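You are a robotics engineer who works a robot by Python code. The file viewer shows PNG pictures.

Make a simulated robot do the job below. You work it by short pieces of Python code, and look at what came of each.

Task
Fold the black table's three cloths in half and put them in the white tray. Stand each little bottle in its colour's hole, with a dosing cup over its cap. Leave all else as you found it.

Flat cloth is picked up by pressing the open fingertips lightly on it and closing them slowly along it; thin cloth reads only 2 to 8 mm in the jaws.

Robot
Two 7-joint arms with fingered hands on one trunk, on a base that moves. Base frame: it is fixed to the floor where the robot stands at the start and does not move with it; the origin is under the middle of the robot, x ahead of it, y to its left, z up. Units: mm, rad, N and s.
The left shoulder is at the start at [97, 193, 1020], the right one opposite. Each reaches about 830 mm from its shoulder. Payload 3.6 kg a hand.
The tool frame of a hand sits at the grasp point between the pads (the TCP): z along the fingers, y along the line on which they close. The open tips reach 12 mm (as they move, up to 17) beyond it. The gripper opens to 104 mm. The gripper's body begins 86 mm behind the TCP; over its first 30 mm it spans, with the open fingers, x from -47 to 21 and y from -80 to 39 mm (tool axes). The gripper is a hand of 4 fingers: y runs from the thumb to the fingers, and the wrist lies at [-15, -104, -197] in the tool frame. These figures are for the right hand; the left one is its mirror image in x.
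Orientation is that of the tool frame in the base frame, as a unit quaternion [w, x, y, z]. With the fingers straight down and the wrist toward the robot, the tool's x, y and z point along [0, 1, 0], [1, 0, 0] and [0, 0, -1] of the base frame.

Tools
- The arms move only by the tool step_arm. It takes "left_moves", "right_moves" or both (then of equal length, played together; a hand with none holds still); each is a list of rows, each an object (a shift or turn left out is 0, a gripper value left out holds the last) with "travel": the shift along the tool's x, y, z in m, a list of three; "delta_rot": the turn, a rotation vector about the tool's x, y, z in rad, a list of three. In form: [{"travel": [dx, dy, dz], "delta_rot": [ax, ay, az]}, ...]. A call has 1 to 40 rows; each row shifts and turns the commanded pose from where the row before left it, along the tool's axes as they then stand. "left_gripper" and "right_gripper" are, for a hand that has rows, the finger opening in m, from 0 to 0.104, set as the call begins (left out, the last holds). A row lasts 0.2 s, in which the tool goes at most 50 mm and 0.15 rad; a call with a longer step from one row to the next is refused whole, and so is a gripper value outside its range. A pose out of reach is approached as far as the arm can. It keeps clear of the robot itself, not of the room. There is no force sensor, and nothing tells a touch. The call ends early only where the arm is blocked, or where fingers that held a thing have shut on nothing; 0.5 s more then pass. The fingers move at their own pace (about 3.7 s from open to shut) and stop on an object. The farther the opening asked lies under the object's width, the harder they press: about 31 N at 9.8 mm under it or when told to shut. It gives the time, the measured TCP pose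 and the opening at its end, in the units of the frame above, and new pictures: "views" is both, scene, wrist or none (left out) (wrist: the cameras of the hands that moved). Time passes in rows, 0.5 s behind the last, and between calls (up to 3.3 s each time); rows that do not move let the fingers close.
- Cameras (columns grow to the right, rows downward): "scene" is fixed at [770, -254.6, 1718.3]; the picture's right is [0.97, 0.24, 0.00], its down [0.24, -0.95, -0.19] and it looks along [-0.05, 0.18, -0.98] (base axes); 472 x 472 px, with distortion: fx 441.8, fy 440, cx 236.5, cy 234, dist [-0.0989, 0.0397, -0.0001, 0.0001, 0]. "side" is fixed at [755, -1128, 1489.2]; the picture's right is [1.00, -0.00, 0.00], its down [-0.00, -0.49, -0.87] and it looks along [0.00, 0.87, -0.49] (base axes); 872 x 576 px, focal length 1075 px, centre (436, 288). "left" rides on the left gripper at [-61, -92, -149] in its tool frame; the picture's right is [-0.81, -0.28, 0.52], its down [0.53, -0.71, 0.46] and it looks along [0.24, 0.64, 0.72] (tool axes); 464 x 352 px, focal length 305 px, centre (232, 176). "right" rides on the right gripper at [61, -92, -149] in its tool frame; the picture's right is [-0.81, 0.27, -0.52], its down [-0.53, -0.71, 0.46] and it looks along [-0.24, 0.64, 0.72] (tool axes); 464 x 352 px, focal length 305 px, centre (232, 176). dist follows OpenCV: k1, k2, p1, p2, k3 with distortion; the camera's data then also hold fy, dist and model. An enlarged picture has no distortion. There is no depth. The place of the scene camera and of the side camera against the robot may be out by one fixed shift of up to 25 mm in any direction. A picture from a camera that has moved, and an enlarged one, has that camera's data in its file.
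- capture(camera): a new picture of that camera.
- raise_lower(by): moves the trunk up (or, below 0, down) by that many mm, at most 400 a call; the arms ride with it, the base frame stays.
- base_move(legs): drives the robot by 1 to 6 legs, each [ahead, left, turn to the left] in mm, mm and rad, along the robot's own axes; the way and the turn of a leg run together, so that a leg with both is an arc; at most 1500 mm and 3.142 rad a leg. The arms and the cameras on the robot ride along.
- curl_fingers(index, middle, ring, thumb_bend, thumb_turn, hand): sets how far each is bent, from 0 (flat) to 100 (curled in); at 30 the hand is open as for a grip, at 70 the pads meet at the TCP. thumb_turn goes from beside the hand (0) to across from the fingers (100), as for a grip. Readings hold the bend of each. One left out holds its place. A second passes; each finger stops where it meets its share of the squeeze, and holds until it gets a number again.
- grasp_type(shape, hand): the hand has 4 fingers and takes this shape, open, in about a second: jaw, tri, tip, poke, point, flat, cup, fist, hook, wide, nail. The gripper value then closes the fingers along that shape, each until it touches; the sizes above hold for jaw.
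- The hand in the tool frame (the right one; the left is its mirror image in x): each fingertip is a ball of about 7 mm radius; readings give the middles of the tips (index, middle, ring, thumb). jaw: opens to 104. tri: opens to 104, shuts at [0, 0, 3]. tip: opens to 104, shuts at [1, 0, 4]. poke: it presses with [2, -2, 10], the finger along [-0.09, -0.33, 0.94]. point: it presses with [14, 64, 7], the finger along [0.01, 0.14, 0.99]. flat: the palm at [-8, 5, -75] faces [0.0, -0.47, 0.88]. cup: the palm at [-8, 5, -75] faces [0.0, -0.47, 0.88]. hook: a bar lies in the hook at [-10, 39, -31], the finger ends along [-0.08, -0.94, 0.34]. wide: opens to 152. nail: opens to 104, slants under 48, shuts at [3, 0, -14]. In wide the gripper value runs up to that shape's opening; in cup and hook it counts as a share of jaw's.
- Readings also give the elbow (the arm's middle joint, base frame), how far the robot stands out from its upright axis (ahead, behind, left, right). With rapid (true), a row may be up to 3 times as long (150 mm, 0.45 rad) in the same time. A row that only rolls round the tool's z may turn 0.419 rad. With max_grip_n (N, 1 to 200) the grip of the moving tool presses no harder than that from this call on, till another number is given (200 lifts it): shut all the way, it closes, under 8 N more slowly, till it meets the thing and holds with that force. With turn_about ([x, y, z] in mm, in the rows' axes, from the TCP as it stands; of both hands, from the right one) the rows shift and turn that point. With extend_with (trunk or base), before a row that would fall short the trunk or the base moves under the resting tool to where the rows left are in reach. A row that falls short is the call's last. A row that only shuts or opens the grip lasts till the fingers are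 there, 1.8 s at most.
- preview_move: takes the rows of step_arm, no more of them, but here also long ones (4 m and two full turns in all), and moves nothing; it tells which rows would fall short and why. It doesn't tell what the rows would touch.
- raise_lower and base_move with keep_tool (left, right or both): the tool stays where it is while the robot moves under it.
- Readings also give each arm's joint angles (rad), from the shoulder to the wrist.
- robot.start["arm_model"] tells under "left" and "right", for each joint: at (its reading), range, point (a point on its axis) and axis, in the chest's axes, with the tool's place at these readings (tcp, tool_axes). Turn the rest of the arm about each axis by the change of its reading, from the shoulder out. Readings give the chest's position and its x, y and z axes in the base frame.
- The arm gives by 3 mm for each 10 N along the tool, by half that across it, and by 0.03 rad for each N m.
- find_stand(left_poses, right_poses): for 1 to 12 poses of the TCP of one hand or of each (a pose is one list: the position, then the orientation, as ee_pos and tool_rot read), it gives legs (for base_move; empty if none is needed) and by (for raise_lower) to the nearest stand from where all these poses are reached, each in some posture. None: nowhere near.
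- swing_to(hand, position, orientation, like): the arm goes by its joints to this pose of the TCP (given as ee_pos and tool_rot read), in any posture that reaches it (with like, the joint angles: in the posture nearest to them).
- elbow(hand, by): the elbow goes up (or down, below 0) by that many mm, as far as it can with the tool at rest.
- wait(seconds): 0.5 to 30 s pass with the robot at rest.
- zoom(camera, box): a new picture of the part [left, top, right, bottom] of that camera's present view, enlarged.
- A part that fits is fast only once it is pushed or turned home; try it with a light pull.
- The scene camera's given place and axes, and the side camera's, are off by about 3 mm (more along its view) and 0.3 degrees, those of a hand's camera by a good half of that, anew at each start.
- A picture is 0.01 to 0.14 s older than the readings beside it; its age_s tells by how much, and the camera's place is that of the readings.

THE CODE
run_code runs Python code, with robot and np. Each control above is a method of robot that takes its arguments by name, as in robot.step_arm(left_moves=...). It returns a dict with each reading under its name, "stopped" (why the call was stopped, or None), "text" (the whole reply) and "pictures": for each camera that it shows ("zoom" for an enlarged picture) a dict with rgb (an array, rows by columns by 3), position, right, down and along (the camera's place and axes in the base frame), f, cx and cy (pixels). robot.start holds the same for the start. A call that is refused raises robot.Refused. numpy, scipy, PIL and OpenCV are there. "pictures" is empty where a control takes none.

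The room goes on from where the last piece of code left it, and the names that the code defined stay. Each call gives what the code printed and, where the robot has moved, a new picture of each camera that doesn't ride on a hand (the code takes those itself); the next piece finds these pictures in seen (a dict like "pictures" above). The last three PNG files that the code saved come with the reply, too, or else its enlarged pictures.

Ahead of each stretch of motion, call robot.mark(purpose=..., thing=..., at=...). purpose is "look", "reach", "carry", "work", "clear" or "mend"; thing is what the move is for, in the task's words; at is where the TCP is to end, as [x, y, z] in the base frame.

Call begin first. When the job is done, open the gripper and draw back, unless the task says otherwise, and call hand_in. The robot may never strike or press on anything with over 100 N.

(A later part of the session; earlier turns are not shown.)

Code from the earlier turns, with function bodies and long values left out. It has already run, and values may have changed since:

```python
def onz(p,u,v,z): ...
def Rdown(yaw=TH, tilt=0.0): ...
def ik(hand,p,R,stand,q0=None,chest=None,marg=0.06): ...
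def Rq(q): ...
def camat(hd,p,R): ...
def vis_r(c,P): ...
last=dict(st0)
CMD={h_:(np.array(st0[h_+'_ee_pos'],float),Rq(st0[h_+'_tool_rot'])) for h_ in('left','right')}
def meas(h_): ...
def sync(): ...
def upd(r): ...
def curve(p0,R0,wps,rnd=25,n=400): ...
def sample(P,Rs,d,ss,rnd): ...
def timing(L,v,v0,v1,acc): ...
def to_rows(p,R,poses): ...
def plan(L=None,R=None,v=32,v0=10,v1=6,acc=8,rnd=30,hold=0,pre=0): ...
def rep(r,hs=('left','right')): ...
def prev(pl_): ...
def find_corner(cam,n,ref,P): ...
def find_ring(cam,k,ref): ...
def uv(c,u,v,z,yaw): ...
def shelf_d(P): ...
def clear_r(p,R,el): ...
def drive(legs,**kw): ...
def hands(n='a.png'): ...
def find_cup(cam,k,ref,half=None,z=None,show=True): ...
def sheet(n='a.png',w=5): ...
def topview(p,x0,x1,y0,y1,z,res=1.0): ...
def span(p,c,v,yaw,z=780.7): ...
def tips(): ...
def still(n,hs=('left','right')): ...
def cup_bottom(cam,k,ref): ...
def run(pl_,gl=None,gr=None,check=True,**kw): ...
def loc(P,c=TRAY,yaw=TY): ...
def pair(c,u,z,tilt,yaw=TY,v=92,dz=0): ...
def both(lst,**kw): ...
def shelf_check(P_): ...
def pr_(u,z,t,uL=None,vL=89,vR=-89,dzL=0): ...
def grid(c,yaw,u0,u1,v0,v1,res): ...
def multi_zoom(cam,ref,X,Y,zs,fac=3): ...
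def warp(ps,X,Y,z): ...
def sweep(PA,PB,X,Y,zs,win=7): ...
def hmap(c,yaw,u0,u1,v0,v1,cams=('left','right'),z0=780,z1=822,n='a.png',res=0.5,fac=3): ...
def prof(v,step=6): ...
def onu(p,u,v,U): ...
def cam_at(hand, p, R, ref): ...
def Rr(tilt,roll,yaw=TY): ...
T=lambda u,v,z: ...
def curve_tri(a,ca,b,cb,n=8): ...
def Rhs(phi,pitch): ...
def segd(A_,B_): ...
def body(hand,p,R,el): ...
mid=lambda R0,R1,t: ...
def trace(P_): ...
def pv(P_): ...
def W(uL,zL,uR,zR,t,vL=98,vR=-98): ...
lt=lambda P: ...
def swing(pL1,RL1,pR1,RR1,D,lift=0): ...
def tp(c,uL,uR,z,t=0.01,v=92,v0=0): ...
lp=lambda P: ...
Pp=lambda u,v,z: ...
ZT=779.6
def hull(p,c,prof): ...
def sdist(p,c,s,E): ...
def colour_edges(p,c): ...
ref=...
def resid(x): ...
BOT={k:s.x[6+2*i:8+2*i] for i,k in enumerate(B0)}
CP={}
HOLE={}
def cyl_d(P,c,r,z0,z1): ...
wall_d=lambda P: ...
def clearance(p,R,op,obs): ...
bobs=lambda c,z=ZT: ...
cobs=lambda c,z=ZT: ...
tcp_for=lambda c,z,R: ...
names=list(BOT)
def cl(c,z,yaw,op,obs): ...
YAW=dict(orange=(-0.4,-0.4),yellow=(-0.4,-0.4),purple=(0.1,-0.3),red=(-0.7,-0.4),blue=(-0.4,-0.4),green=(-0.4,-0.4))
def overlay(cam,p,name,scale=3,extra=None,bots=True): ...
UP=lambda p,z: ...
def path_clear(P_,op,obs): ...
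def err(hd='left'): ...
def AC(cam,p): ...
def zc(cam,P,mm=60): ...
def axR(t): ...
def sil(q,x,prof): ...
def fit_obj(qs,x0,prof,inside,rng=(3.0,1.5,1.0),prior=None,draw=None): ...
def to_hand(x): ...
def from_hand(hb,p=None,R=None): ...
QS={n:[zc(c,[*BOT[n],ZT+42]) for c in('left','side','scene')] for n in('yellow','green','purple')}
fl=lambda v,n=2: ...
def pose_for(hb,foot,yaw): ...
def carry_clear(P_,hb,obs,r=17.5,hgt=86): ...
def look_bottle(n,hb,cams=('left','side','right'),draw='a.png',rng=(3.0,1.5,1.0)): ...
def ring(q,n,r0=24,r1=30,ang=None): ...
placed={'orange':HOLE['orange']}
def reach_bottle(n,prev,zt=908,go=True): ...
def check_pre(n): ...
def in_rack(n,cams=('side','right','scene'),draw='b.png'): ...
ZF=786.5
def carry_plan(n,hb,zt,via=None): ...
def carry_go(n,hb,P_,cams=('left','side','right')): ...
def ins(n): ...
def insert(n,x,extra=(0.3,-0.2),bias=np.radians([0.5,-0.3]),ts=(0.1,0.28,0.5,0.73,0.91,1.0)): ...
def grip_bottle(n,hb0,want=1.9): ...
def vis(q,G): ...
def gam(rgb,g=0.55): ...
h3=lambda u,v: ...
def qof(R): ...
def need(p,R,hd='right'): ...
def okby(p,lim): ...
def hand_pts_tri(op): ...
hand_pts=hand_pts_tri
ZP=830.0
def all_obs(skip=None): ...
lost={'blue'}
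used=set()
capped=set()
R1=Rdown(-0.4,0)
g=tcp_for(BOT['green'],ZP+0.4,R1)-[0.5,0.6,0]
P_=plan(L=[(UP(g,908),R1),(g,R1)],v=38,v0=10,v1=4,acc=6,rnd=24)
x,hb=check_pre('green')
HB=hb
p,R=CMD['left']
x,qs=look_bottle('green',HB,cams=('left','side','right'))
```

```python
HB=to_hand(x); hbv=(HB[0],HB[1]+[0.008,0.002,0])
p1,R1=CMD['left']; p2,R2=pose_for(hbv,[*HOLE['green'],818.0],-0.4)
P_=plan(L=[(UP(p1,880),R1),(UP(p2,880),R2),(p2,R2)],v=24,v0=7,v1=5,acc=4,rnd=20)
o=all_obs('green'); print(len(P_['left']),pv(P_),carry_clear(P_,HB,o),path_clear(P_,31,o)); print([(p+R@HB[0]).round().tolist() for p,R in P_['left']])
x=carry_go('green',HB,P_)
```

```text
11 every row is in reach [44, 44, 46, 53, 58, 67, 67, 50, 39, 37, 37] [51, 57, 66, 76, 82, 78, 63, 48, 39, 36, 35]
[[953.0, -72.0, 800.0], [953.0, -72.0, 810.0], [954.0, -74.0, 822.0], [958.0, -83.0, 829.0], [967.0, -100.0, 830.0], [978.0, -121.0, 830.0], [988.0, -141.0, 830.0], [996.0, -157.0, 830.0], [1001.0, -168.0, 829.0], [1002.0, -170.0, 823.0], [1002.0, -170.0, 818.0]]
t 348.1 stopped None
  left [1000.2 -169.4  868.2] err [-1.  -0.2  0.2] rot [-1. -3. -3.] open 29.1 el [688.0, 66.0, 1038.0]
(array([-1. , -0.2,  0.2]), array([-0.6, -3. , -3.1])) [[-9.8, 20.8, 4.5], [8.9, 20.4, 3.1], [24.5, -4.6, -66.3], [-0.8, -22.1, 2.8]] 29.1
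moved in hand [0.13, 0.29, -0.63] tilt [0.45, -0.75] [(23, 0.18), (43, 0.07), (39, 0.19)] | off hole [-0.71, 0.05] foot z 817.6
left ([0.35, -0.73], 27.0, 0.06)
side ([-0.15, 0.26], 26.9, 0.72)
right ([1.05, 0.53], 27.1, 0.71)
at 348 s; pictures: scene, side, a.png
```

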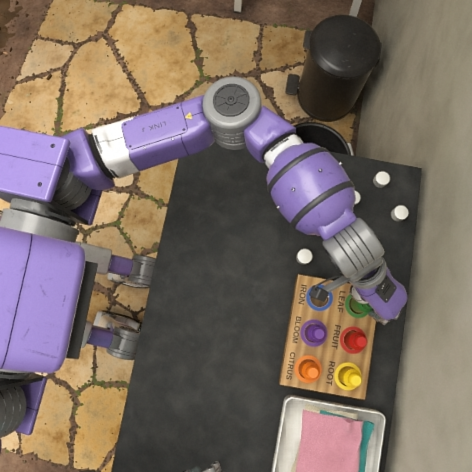

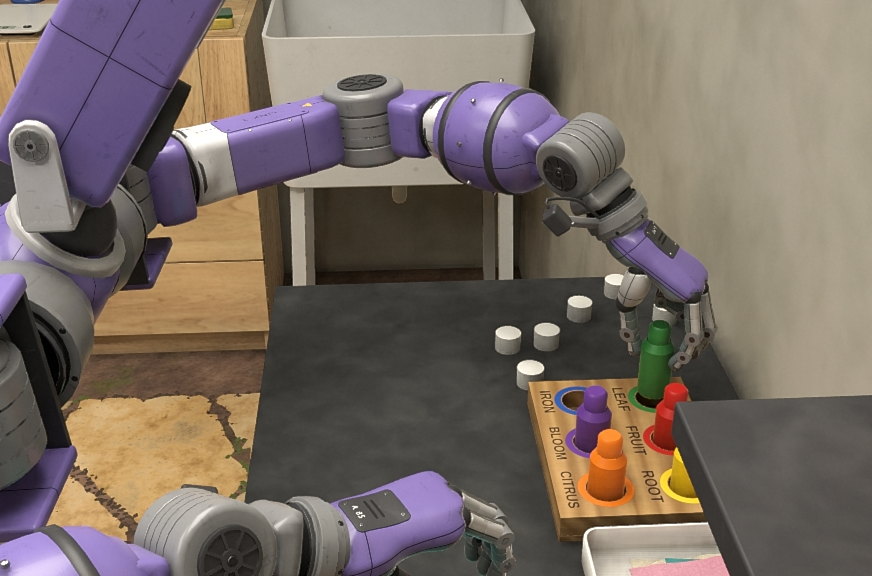

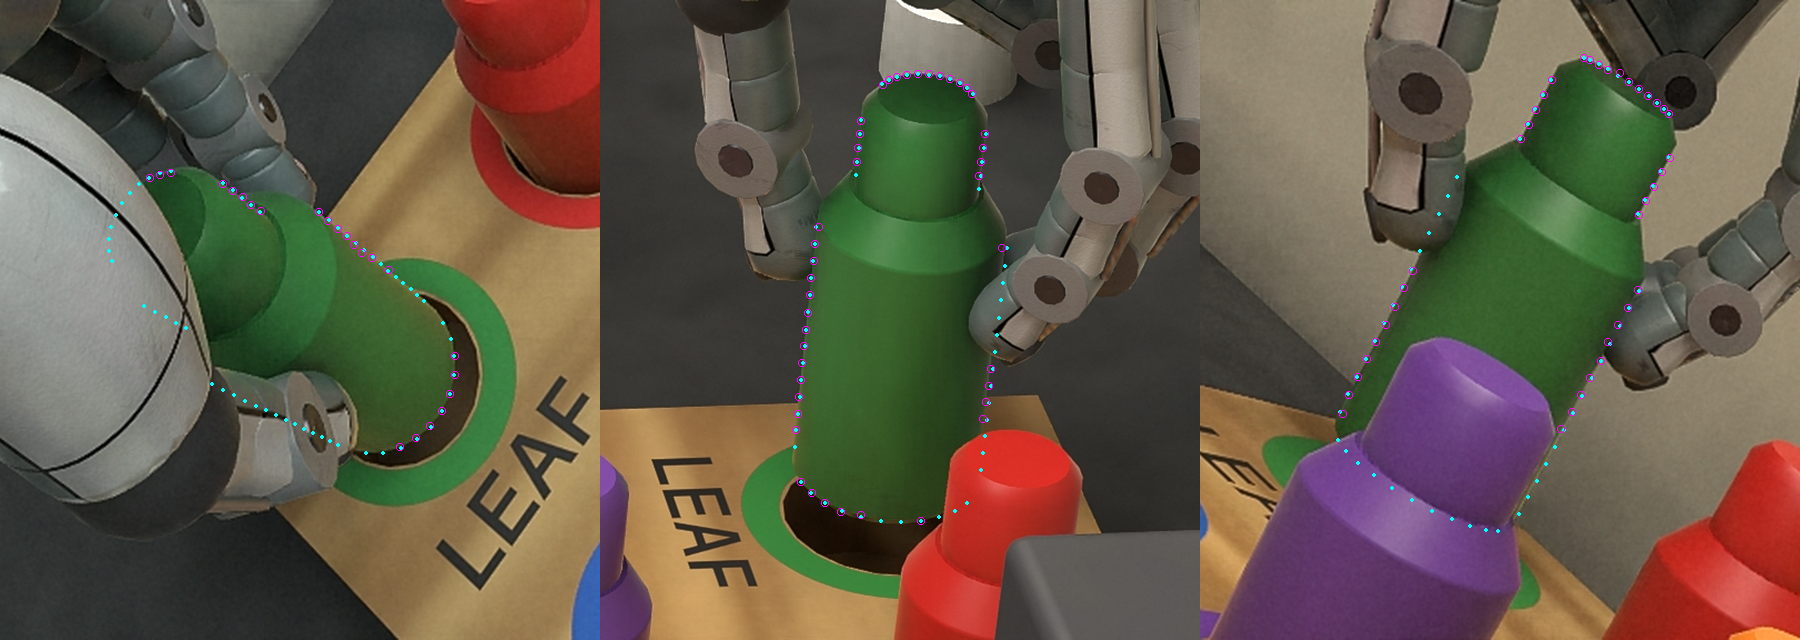

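```python
HB=to_hand(x)
r=insert('green',x,extra=(0.1,-0.1))
x,qs=look_bottle('green',HB); placed['green']=HOLE['green']
white=lambda c: min(c)>70 and (max(c)-min(c))<0.3*max(c)
for rt,rm,hh in [(15,15,21.8),(14.8,15.2,22),(15.2,15.2,22),(15.3,15.3,22),(15,15.5,22)]:
    pr=dict(side=[(rm,2,rt,hh-2,8)],rims=[(rm,0,-1),(rt,hh,1)]); o=[]
    for k in 'ADE':
        if (k,) not in QS: QS[(k,)]=[zc(c,[*CP[k],ZT+11],30) for c in('side','scene')]
        x0=[*CP[k],ZT,0,0]; xx,info=fit_obj(QS[(k,)],x0,pr,white,prior=[.02,.02,.02,100,100],draw='b.png' if k=='E' else None,rng=(2,1)); o.append((k,fl(xx[:3]-x0[:3],1),info))
    print(rt,rm,hh,o)
```

```text
t 349.6 stopped None
  left [1002.2 -169.7  837.8] err [-0.2 -0.3  0.6] rot [-5. -1. -3.] open 29.4 el [689.0, 65.0, 1027.0]
(array([-0.2, -0.3,  0.6]), array([-5.4, -1.5, -3.1])) [[-9.8, 20.8, 4.5], [8.9, 20.4, 3.1], [24.5, -4.6, -66.3], [-0.8, -22.1, 2.8]] 29.4
moved in hand [-2.06, -0.53, 0.31] tilt [-0.15, 1.3] [(16, 0.1), (25, 0.14), (26, 0.09)] | off hole [-1.25, -0.97] foot z 787.5
15 15 21.8 [('A', [0.2, -0.1, 0.2], [(38, 0.06), (2, 0.35)]), ('D', [0.1, 0.1, 0.3], [(31, 0.06), (20, 0.11)]), ('E', [-0.1, -0.0, 0.4], [(21, 0.08), (37, 0.1)])]
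14.8 15.2 22 [('A', [0.3, 0.1, 0.1], [(38, 0.06), (2, 0.24)]), ('D', [0.3, 0.3, 0.2], [(31, 0.07), (20, 0.14)]), ('E', [0.0, 0.1, 0.5], [(21, 0.06), (36, 0.11)])]
15.2 15.2 22 [('A', [0.2, -0.2, 0.2], [(38, 0.14), (2, 0.37)]), ('D', [0.1, -0.0, 0.1], [(32, 0.08), (21, 0.09)]), ('E', [-0.0, -0.1, 0.6], [(21, 0.03), (37, 0.09)])]
15.3 15.3 22 [('A', [0.2, -0.4, 0.2], [(38, 0.19), (2, 0.29)]), ('D', [0.1, -0.1, 0.1], [(31, 0.15), (22, 0.13)]), ('E', [0.1, -0.1, 0.6], [(21, 0.03), (37, 0.17)])]
15 15.5 22 [('A', [0.2, -0.0, 0.2], [(38, 0.18), (2, 0.03)]), ('D', [0.2, 0.1, 0.2], [(31, 0.11), (20, 0.09)]), ('E', [0.2, 0.2, 0.6], [(20, 0.09), (37, 0.16)])]
at 350 s; pictures: scene, side, a.png, b.png
```

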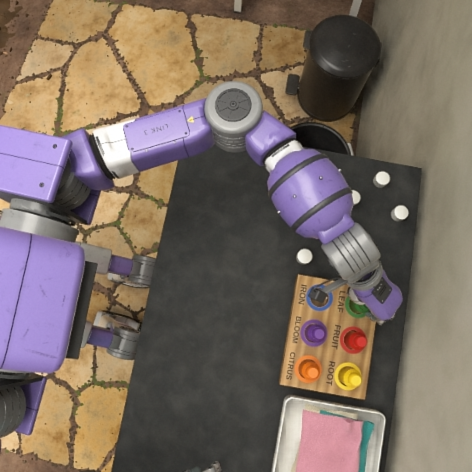

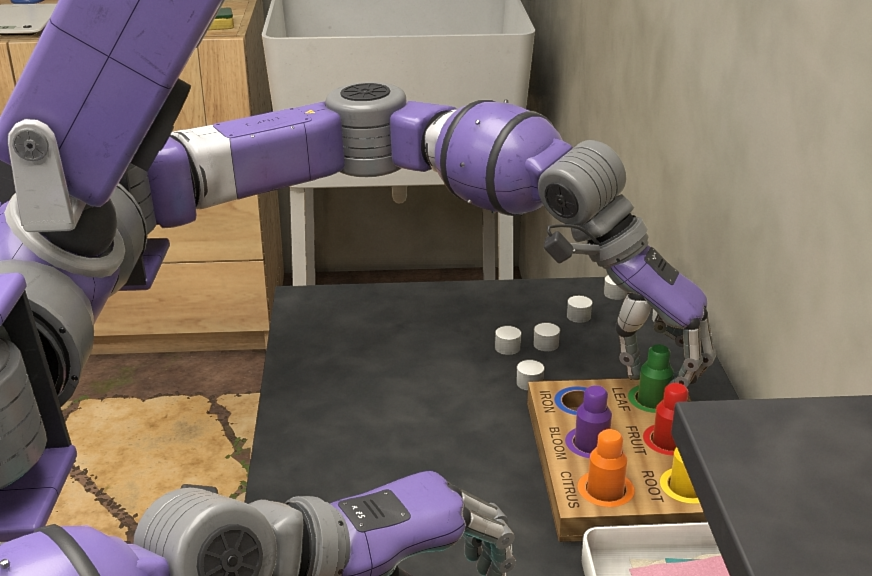

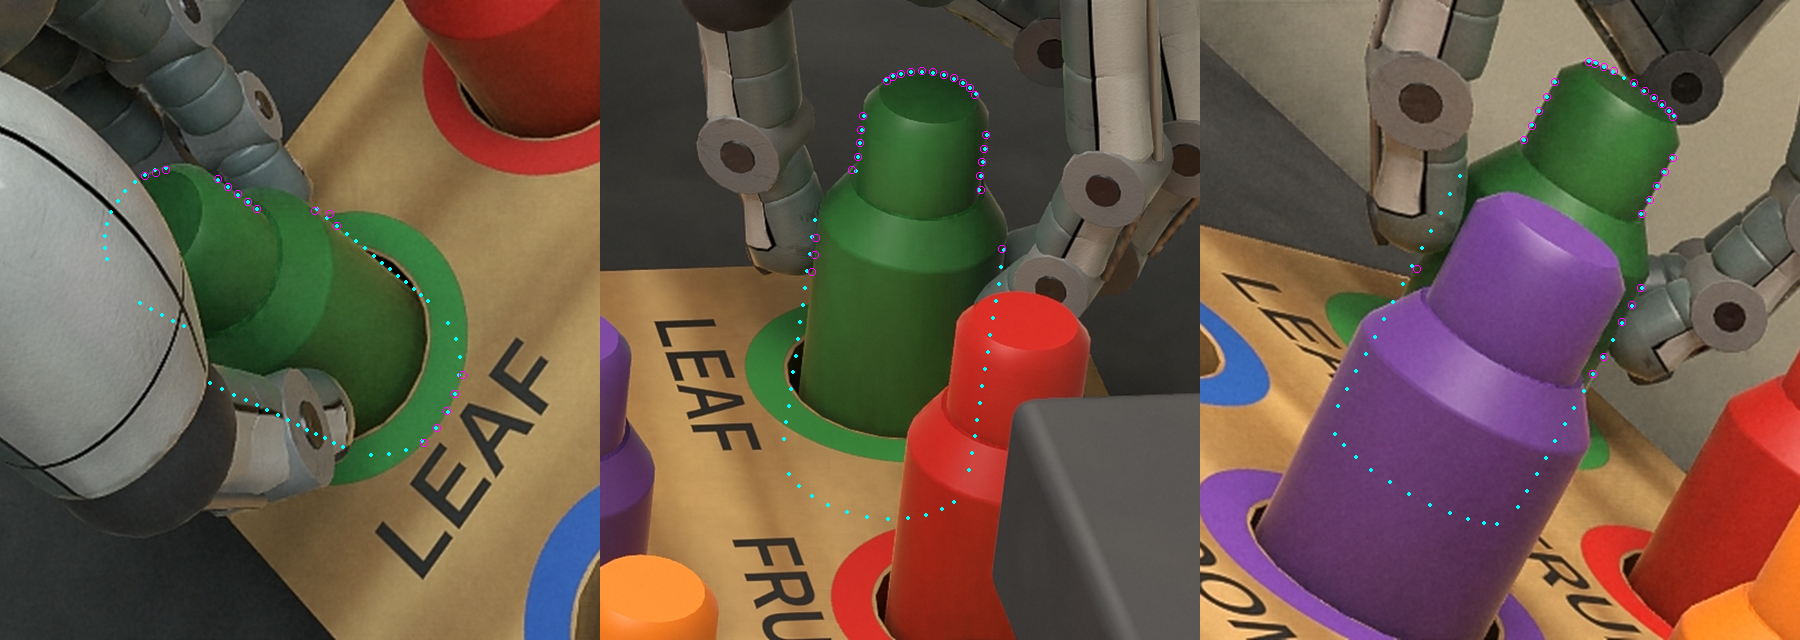

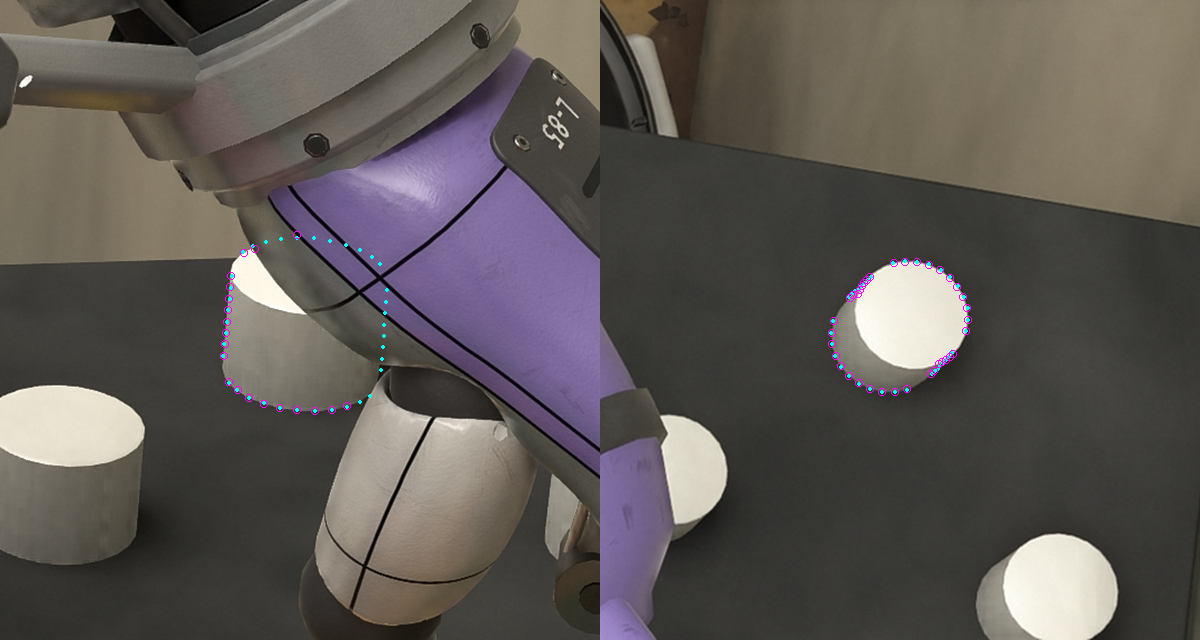

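```python
CPROF=dict(side=[(15.1,2,15.1,20,8)],rims=[(15.1,0,-1),(15.1,22,1)])
qs_=AC('scene',ref['scene']); RK=np.array([onz(qs_,u/2,v/2,810) for u,v in [(597,549),(760,577),(730,798),(561,768)]]); print(RK.round())
ex=np.array([np.cos(0.056),np.sin(0.056)]); ey=np.array([-ex[1],ex[0]]); RC=RK[:,:2].mean(0); RH=np.abs(np.c_[(RK[:,:2]-RC)@ex,(RK[:,:2]-RC)@ey]).max(0); print(RC,RH)
def rack_d(P):
    d=np.c_[np.abs((P[:,:2]-RC)@ex)-RH[0],np.abs((P[:,:2]-RC)@ey)-RH[1],P[:,2]-810]
    return np.linalg.norm(np.maximum(d,0),axis=1)+np.minimum(d.max(1),0)
def clearance(p,R,op,obs):
    H=hand_pts(op); P=H[:,:3]@R.T+p; d=[(wall_d(P)-H[:,3]).min(),(rack_d(P)-H[:,3]).min()]
    for c,r,z0,z1 in obs: d.append((cyl_d(P,c,r,z0,z1)-H[:,3]).min())
    return min(d)
ZC=796.5; OFF=np.array([0,0.8,0]); st=np.array(last['robot x, y, heading']); q0=np.array(last['left_joint angles'])
gone=[]
for k in 'CABEF':
    o=[e for e in all_obs(k) if not any(np.allclose(e[0],CP[g_]) for g_ in gone)]; out=[]
    for y in (0.2,0,-0.2,-0.4,-0.6,-0.8,-1.0,-1.2,-1.4,-1.6):
        R=Rdown(y,0); qq,e,el=ik('left',tcp_for(CP[k],ZC,R),R,st,q0); out.append((y,int(cl(CP[k],ZC,y,42,o)),'' if e<2 else 'X'))
    print(k,out); gone.append(k)
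```

```text
[[ 872. -142.  810.]
 [1038. -133.  810.]
 [1050. -351.  810.]
 [ 883. -360.  810.]]
[ 960.6 -246.7] [ 83.8 109.5]
C [(0.2, 32, ''), (0, 25, ''), (-0.2, 18, ''), (-0.4, 12, ''), (-0.6, 7, ''), (-0.8, 3, ''), (-1.0, 0, ''), (-1.2, -1, ''), (-1.4, -5, ''), (-1.6, -7, '')]
A [(0.2, -8, ''), (0, -9, ''), (-0.2, -9, ''), (-0.4, -6, ''), (-0.6, 0, ''), (-0.8, 7, ''), (-1.0, 13, ''), (-1.2, 19, ''), (-1.4, 24, ''), (-1.6, 24, '')]
B [(0.2, 26, ''), (0, 33, ''), (-0.2, 35, ''), (-0.4, 39, ''), (-0.6, 42, ''), (-0.8, 44, ''), (-1.0, 46, ''), (-1.2, 45, ''), (-1.4, 38, ''), (-1.6, 32, '')]
E [(0.2, 31, ''), (0, 31, ''), (-0.2, 30, ''), (-0.4, 26, ''), (-0.6, 24, ''), (-0.8, 21, ''), (-1.0, 17, 'X'), (-1.2, 17, 'X'), (-1.4, 20, 'X'), (-1.6, 12, 'X')]
F [(0.2, -13, ''), (0, -16, ''), (-0.2, -16, ''), (-0.4, -15, ''), (-0.6, -14, ''), (-0.8, -14, 'X'), (-1.0, -13, 'X'), (-1.2, -11, 'X'), (-1.4, -14, 'X'), (-1.6, -35, 'X')]
at 350 s; pictures: none, as the robot has not moved
```

```python
for order in ('CBADE','CABDE','CDBAE'):
  gone=[]; print(order)
  for k in order[1:4]:
    o=[e for e in all_obs(k) if not any(np.allclose(e[0],CP[g_]) for g_ in gone+['C'])]
    print('  ',k,[(y,int(cl(CP[k],ZC,y,42,o))) for y in (0.2,0,-0.2,-0.4,-0.6,-0.8,-1.0)]); gone.append(k)
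def reach_cup(k,yaw,zt=906,op=42,z2=None,go=True,pre=2):
    p0,R0=CMD['left']; R1=Rdown(yaw,0); g=tcp_for(CP[k],ZC+0.2,R1)-[0.2,0.3,0]
    P_=plan(L=[(UP(p0,zt),R0),(UP(g,z2 or 860),R1),(g,R1)],v=36,v0=8,v1=4,acc=6,rnd=22,pre=pre)
    c_=path_clear(P_,op-1,all_obs()); print(len(P_['left']),pv(P_),c_)
    if go:
        assert min(c_[pre+5:-4])>=12
        robot.mark(purpose='reach',thing='dosing cup',at=g.round().tolist())
        r=run(P_,gl=op); print(err(),last['left_opening'],last['left_fingertips'])
    return P_
def check_cup(k):
    x0=[*CP[k],ZT,0,0]; qs=[zc(c,[*CP[k],ZT+14],38) for c in('left','side','scene')]
    x,info=fit_obj(qs,x0,CPROF,white,draw='a.png',prior=[.02,.02,.02,3,3]); hb=to_hand(x); print('vs table place',fl(x[:3]-x0[:3]),'tilt',fl(np.degrees(x[3:])),info,'in hand',fl(hb[0]),fl(hb[1],3)); return x,hb
P_=reach_cup('C',-0.15,op=43,z2=870)
x,hb=check_cup('C'); xg=in_rack('green')
```

```text
CBADE
   B [(0.2, -7), (0, -6), (-0.2, -2), (-0.4, 3), (-0.6, 9), (-0.8, 16), (-1.0, 22)]
   A [(0.2, 52), (0, 57), (-0.2, 63), (-0.4, 65), (-0.6, 68), (-0.8, 73), (-1.0, 74)]
   D [(0.2, 20), (0, 26), (-0.2, 32), (-0.4, 35), (-0.6, 39), (-0.8, 42), (-1.0, 43)]
CABDE
   A [(0.2, -8), (0, -9), (-0.2, -9), (-0.4, -6), (-0.6, 0), (-0.8, 7), (-1.0, 13)]
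   B [(0.2, 26), (0, 33), (-0.2, 35), (-0.4, 39), (-0.6, 42), (-0.8, 44), (-1.0, 46)]
   D [(0.2, 20), (0, 26), (-0.2, 32), (-0.4, 35), (-0.6, 39), (-0.8, 42), (-1.0, 43)]
CDBAE
   D [(0.2, 20), (0, 26), (-0.2, 32), (-0.4, 35), (-0.6, 39), (-0.8, 42), (-1.0, 43)]
   B [(0.2, -7), (0, -6), (-0.2, -2), (-0.4, 3), (-0.6, 9), (-0.8, 16), (-1.0, 22)]
   A [(0.2, 108), (0, 101), (-0.2, 94), (-0.4, 88), (-0.6, 82), (-0.8, 78), (-1.0, 74)]
15 every row is in reach [4, 4, 4, 4, 9, 11, 15, 11, 19, 46, 47, 24, 8, 6, 6]
Traceback (most recent call last):
  File "code196", line 18, in <module>
    P_=reach_cup('C',-0.15,op=43,z2=870)
  File "code196", line 11, in reach_cup
    assert min(c_[pre+5:-4])>=12
           ^^^^^^^^^^^^^^^^^^^^^
AssertionError
at 350 s; pictures: scene, side
```

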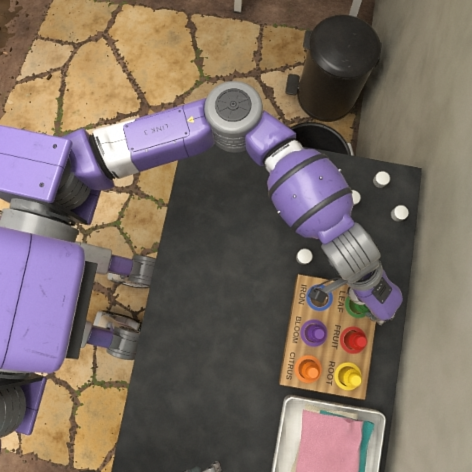

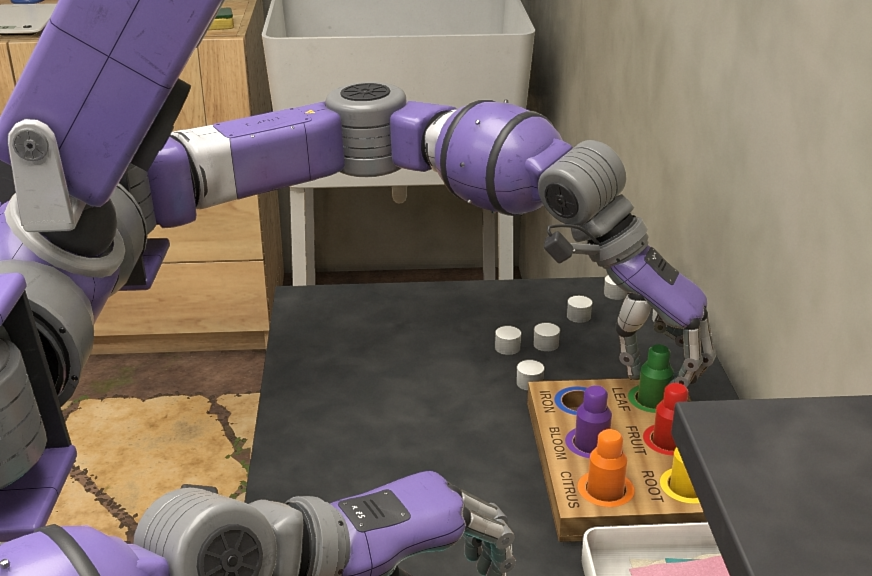

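```python
P_=reach_cup('C',-0.15,op=44,zt=910,z2=884)
x,hb=check_cup('C'); xg=in_rack('green')
```

```text
16 every row is in reach [4, 4, 4, 4, 10, 12, 19, 18, 21, 46, 60, 37, 16, 7, 7, 7]
t 354.1 stopped None
  left [874.5 -96.3 796.6] err [-0.8  0.2 -0.1] rot [-5.  6. -3.] open 44.5 el [593.0, 160.0, 1015.0]
(array([-0.8,  0.2, -0.1]), array([-5.2,  6.1, -2.9])) 44.5 [[-9.5, 29.2, 3.9], [8.4, 27.8, 3.7], [25.2, -6.7, -55.6], [0.3, -29.6, 2.5]]
vs table place [-0.02, 0.1, -0.14] tilt [1.09, -0.09] [(26, 0.39), (25, 0.05), (21, 0.13)] in hand [0.5, 1.86, 17.13] [-0.025, -0.004, -1.0]
green foot [1.02, 0.11, 0.82] tilt [0.24, -0.55] cap off hole [0.26, -0.22] [(31, 0.11), (36, 0.17), (27, 0.27)]
at 354 s; pictures: scene, side, a.png, b.png
```

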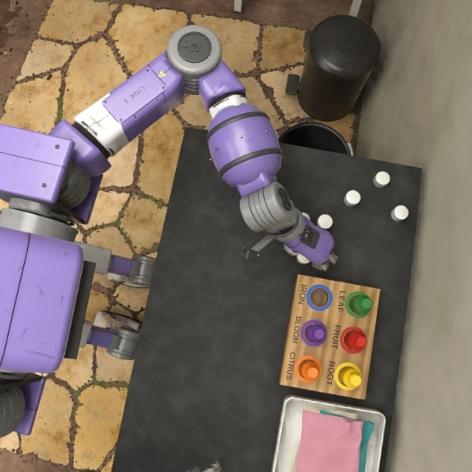

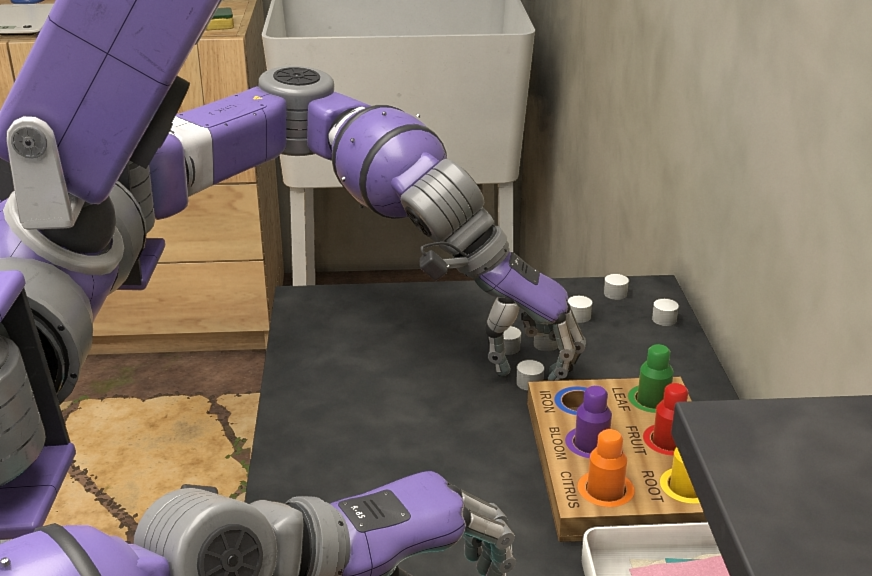

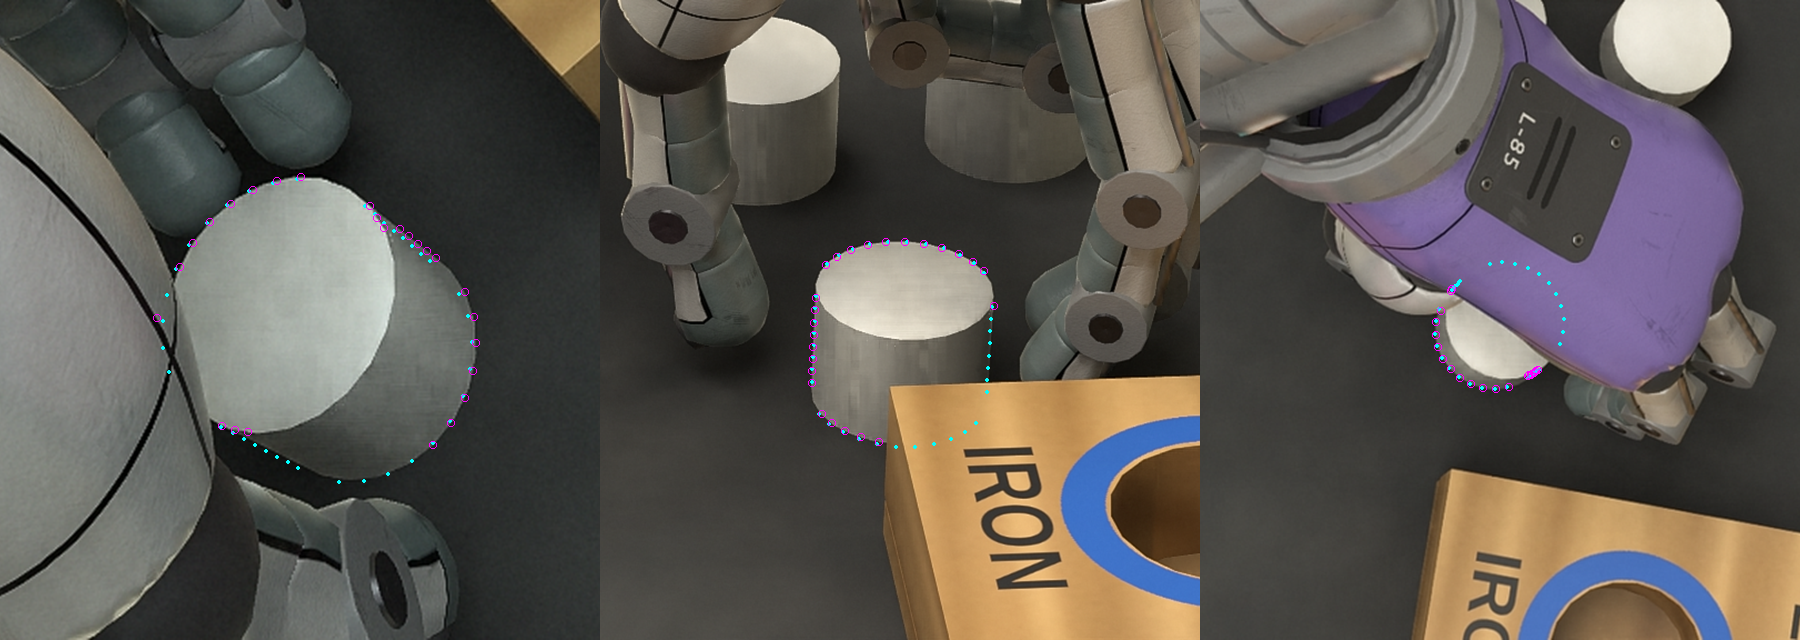

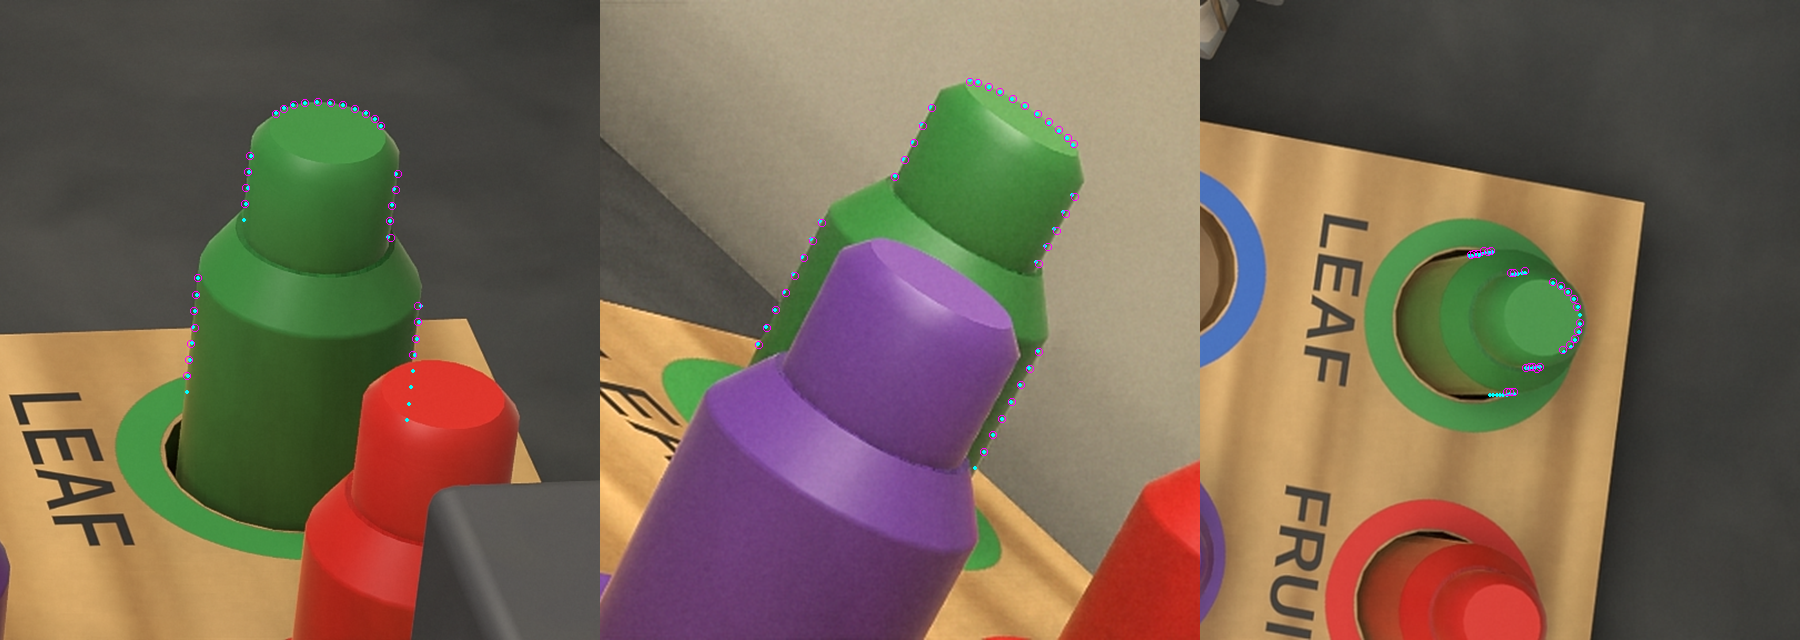

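```python
p,R=CMD['left']; p=p+R@np.array([0.3,0.8,0])
r=run({'left':[(p,R)]*4},gl=23,max_grip_n=5,quiet=True); print('gripped',last['clock'],last['left_opening'],last['left_fingertips'],last['left_bend'],err())
x,hb=check_cup('C')
```

```text
gripped 356.1 24.0 [[-8.7, 18.8, 4.2], [8.8, 17.5, 4.7], [24.2, -5.2, -62.6], [-0.4, -20.6, 3.0]] [60.0, 61.0, 100.0, 60.0, 100.0] (array([-0.7,  0.1,  0. ]), array([-3.9,  4.5, -2.9]))
vs table place [0.54, -0.33, -0.05] tilt [-0.59, 0.37] [(27, 0.39), (28, 0.08), (20, 0.12)] in hand [-0.12, 1.49, 17.15] [0.007, 0.001, -1.0]
at 356 s; pictures: scene, side, a.png
```

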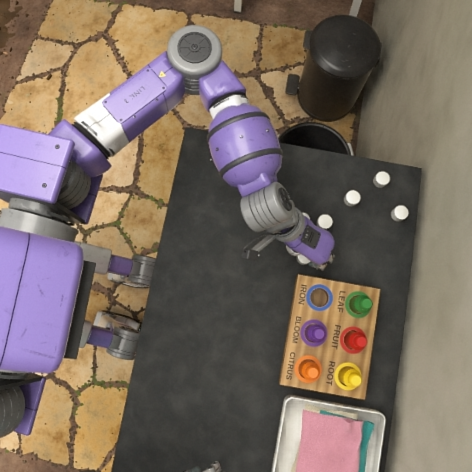

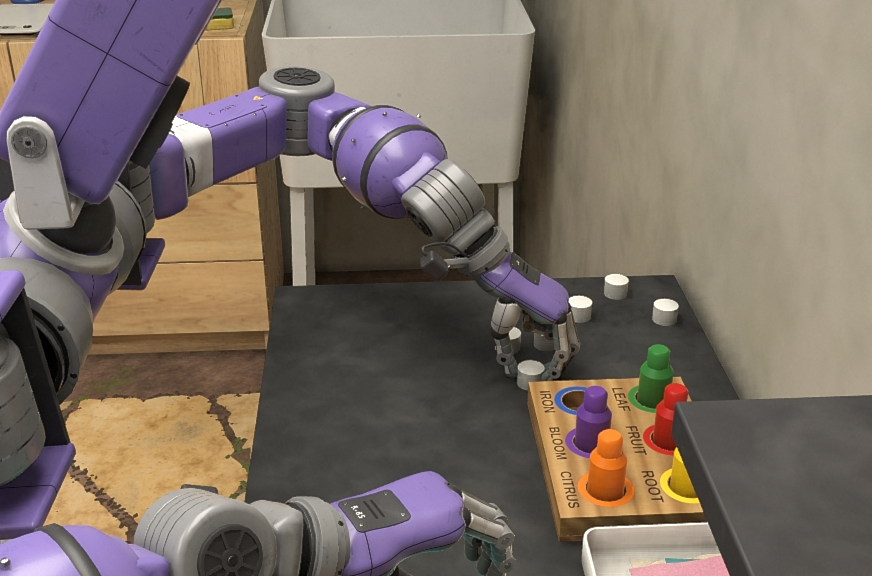

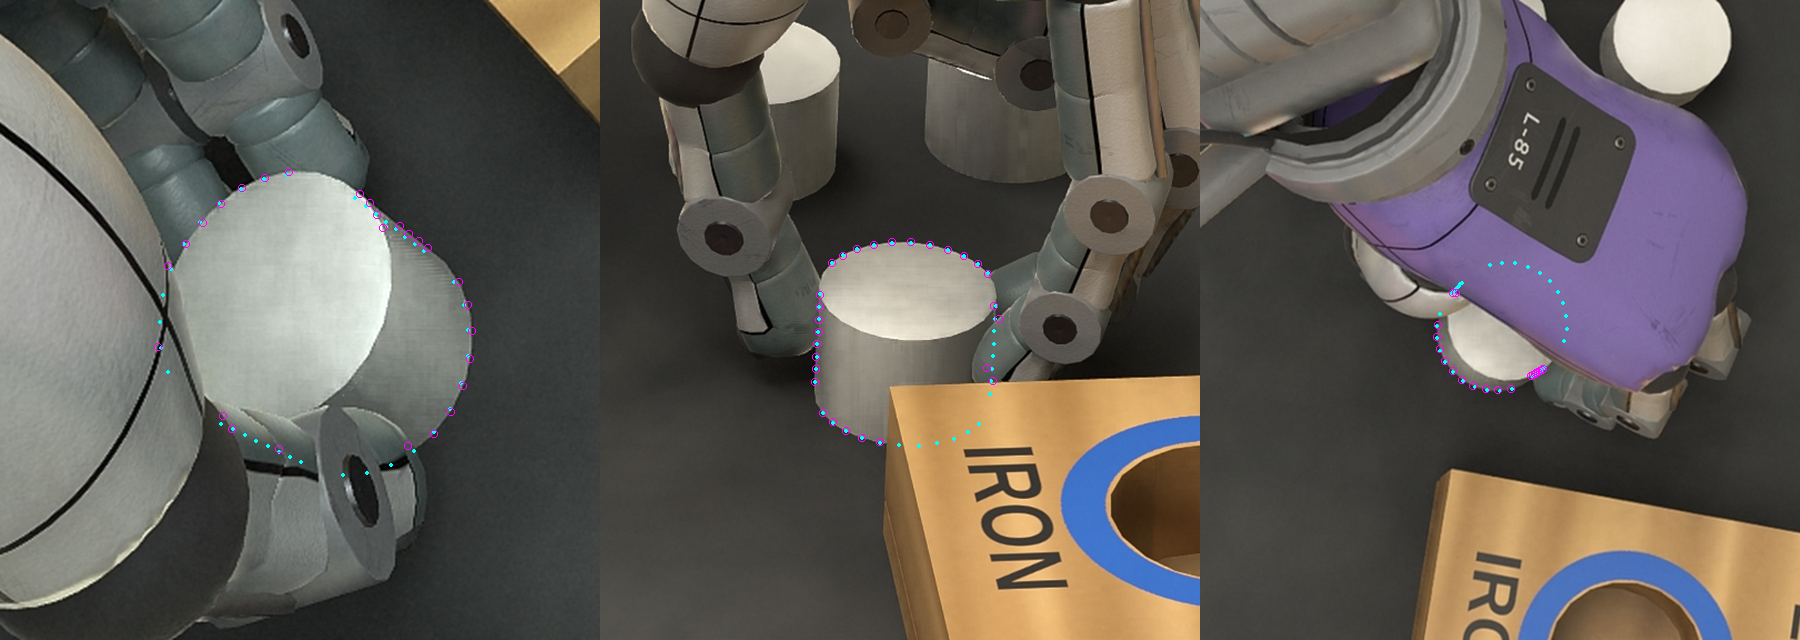

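```python
CAPXY={n:HOLE[n]+np.array(v) for n,v in dict(orange=(-0.44,0.26),yellow=(0.2,-0.1),purple=(-0.38,-0.54),red=(0.17,-0.27),green=(0.26,-0.22)).items()}
ZCAP=872.7
def cup_plan(k,n,hb,yaw,zt=914,z1=None):
    p1,R1=CMD['left']; p2,R2=pose_for(hb,[*CAPXY[n],ZCAP+6],yaw)
    P_=plan(L=[(UP(p1,z1 or zt),R1),(UP(p2,zt),R2),(p2,R2)],v=34,v0=5,v1=4,acc=5,rnd=24)
    o=all_obs(k); c1,c2=carry_clear(P_,hb,o,15.1,22),path_clear(P_,25,o); print(len(P_['left']),pv(P_),'\n cup',c1,'\n hand',c2)
    assert min(c1[:-2])>=10 and min(c2[:-2])>=9
    return P_
def look_cup(n,hb,cams=('left','side','right'),draw='a.png'):
    x0=from_hand(hb); qs=[zc(c,x0[:3]+[0,0,4],38) for c in cams]
    x,info=fit_obj(qs,x0,CPROF,white,draw=draw,prior=[.02,.02,.02,3,3],rng=(2.5,1.5,1)); print('moved in hand',fl(x[:3]-x0[:3]),'tilt',fl(np.degrees(x[3:])),info,'| off cap',fl(x[:2]-CAPXY[n]),'mouth z',round(x[2],1))
    return x,qs
def cup_go(n,hb,P_):
    robot.mark(purpose='carry',thing='dosing cup, onto the '+n+' bottle',at=UP(P_['left'][-1][0],870).round().tolist())
    r=run(P_); print(err(),last['left_fingertips'],last['left_opening'])
    assert not r['stopped']
    return look_cup(n,hb)
HB=(np.array([0,1.0,hb[0][2]]),np.array([0,0,-1.]))
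P_=cup_plan('C','orange',HB,-0.3,z1=895)
x,qs=cup_go('orange',HB,P_)
```

```text
16 every row is in reach 
 cup [48, 48, 48, 49, 55, 69, 89, 75, 42, 17, 16, 19, 22, 21, 10, 6] 
 hand [22, 22, 24, 28, 39, 56, 71, 69, 39, 22, 22, 25, 28, 28, 18, 14]
t 359.6 stopped None
  left [ 927.8 -317.5  896. ] err [-1.  -0.5  0.2] rot [ 0.  3. -1.] open 24.6 el [718.0, -8.0, 1069.0]
(array([-1. , -0.5,  0.2]), array([ 0.4,  2.8, -1. ])) [[-8.7, 18.8, 4.2], [8.8, 17.5, 4.7], [24.5, -4.9, -63.9], [-0.2, -19.9, 2.5]] 24.6
moved in hand [-0.55, -0.75, 0.66] tilt [1.33, -0.09] [(31, 0.15), (30, 0.2), (35, 0.13)] | off cap [-1.61, -1.25] mouth z 879.5
at 360 s; pictures: scene, side, a.png
```

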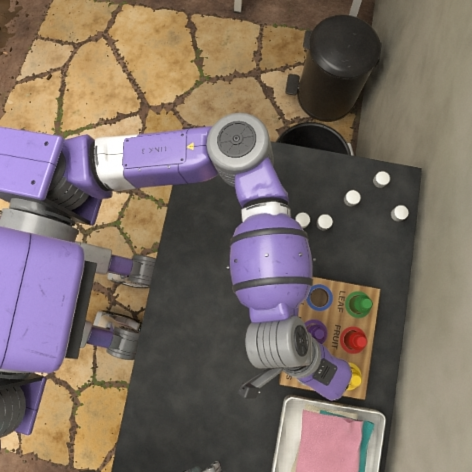

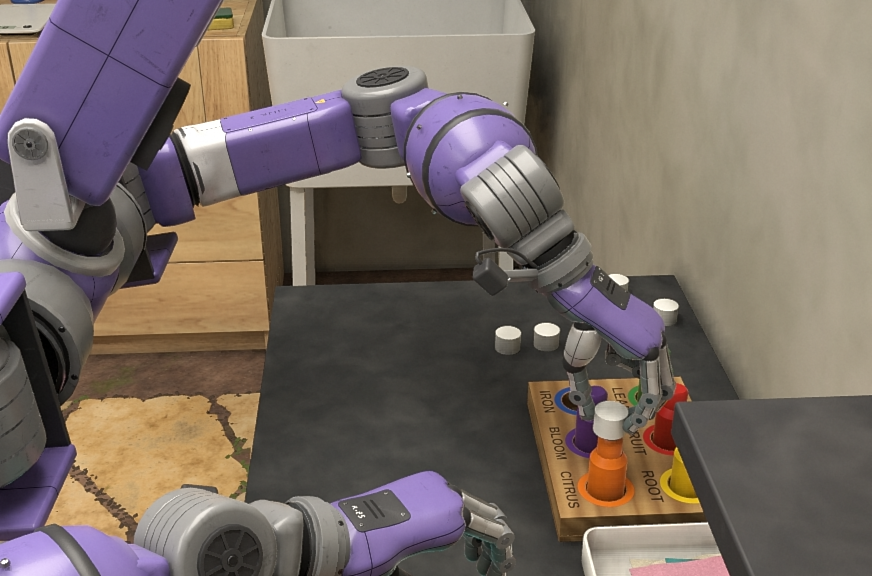

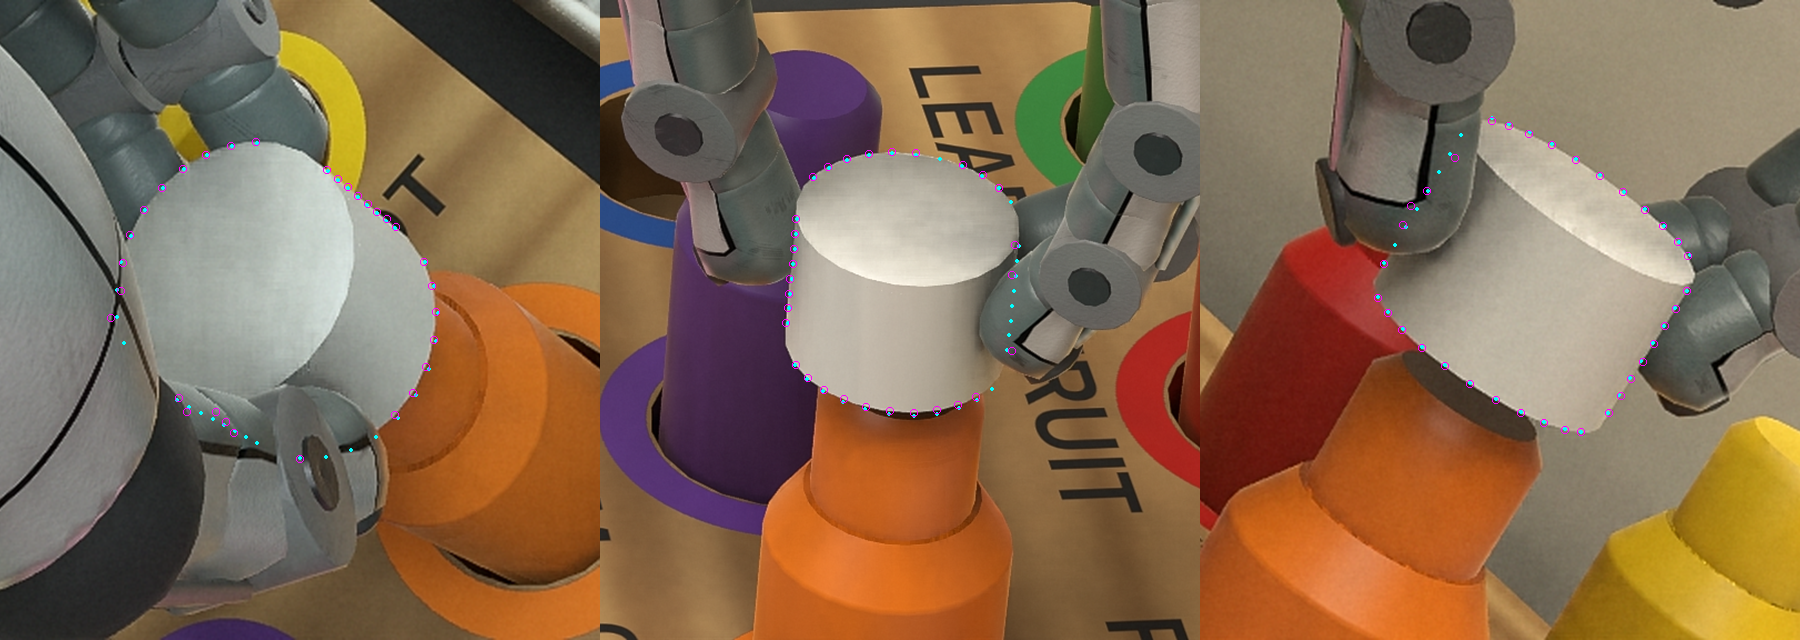

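```python
NECK=dict(side=[(17.45,40,17.45,56,6),(11.25,68,11.25,79,6)],rims=[])
def cap_in(n,qs):
    x0=[*CAPXY[n],786.9,0,0]; xx,info=fit_obj(qs,x0,NECK,ins(n),prior=[.05,.05,5,300,300],rng=(2,1.2)); d=xx[:2]-CAPXY[n]; print('cap seen off',fl(d),info); return d
def put_cup(n,x,dcap=(0,0),zs=852.4):
    p,R=CMD['left']; d=np.r_[CAPXY[n]+dcap-x[:2],0]; dz=zs-x[2]
    r=run({'left':[(p+d+[0,0,dz*t],R) for t in (0.08,0.28,0.52,0.76,0.93,1.0)]}); print(err(),last['left_fingertips'],last['left_opening']); return r
dc=cap_in('orange',qs); assert np.abs(dc).max()<1.5
HB=to_hand(x); print(fl(HB[0]),fl(HB[1],3))
r=put_cup('orange',x,dc)
x,qs=look_cup('orange',HB)
```

```text
cap seen off [-0.07, -1.02] [(14, 0.08), (21, 0.15), (17, 0.23)]
[-0.88, 0.69, 16.49] [-0.023, 0.003, -1.0]
t 361.1 stopped None
  left [ 929.7 -317.2  869.3] err [-0.6 -0.4  0.6] rot [ 0.  3. -1.] open 24.6 el [720.0, -7.0, 1054.0]
(array([-0.6, -0.4,  0.6]), array([ 0.4,  2.8, -1. ])) [[-8.7, 18.8, 4.2], [8.8, 17.5, 4.7], [24.5, -4.9, -63.9], [-0.2, -19.9, 2.5]] 24.6
moved in hand [-0.1, -0.21, 0.2] tilt [0.37, 0.32] [(34, 0.22), (31, 0.14), (32, 0.1)] | off cap [0.19, -1.16] mouth z 853.0
at 361 s; pictures: scene, side, a.png
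```

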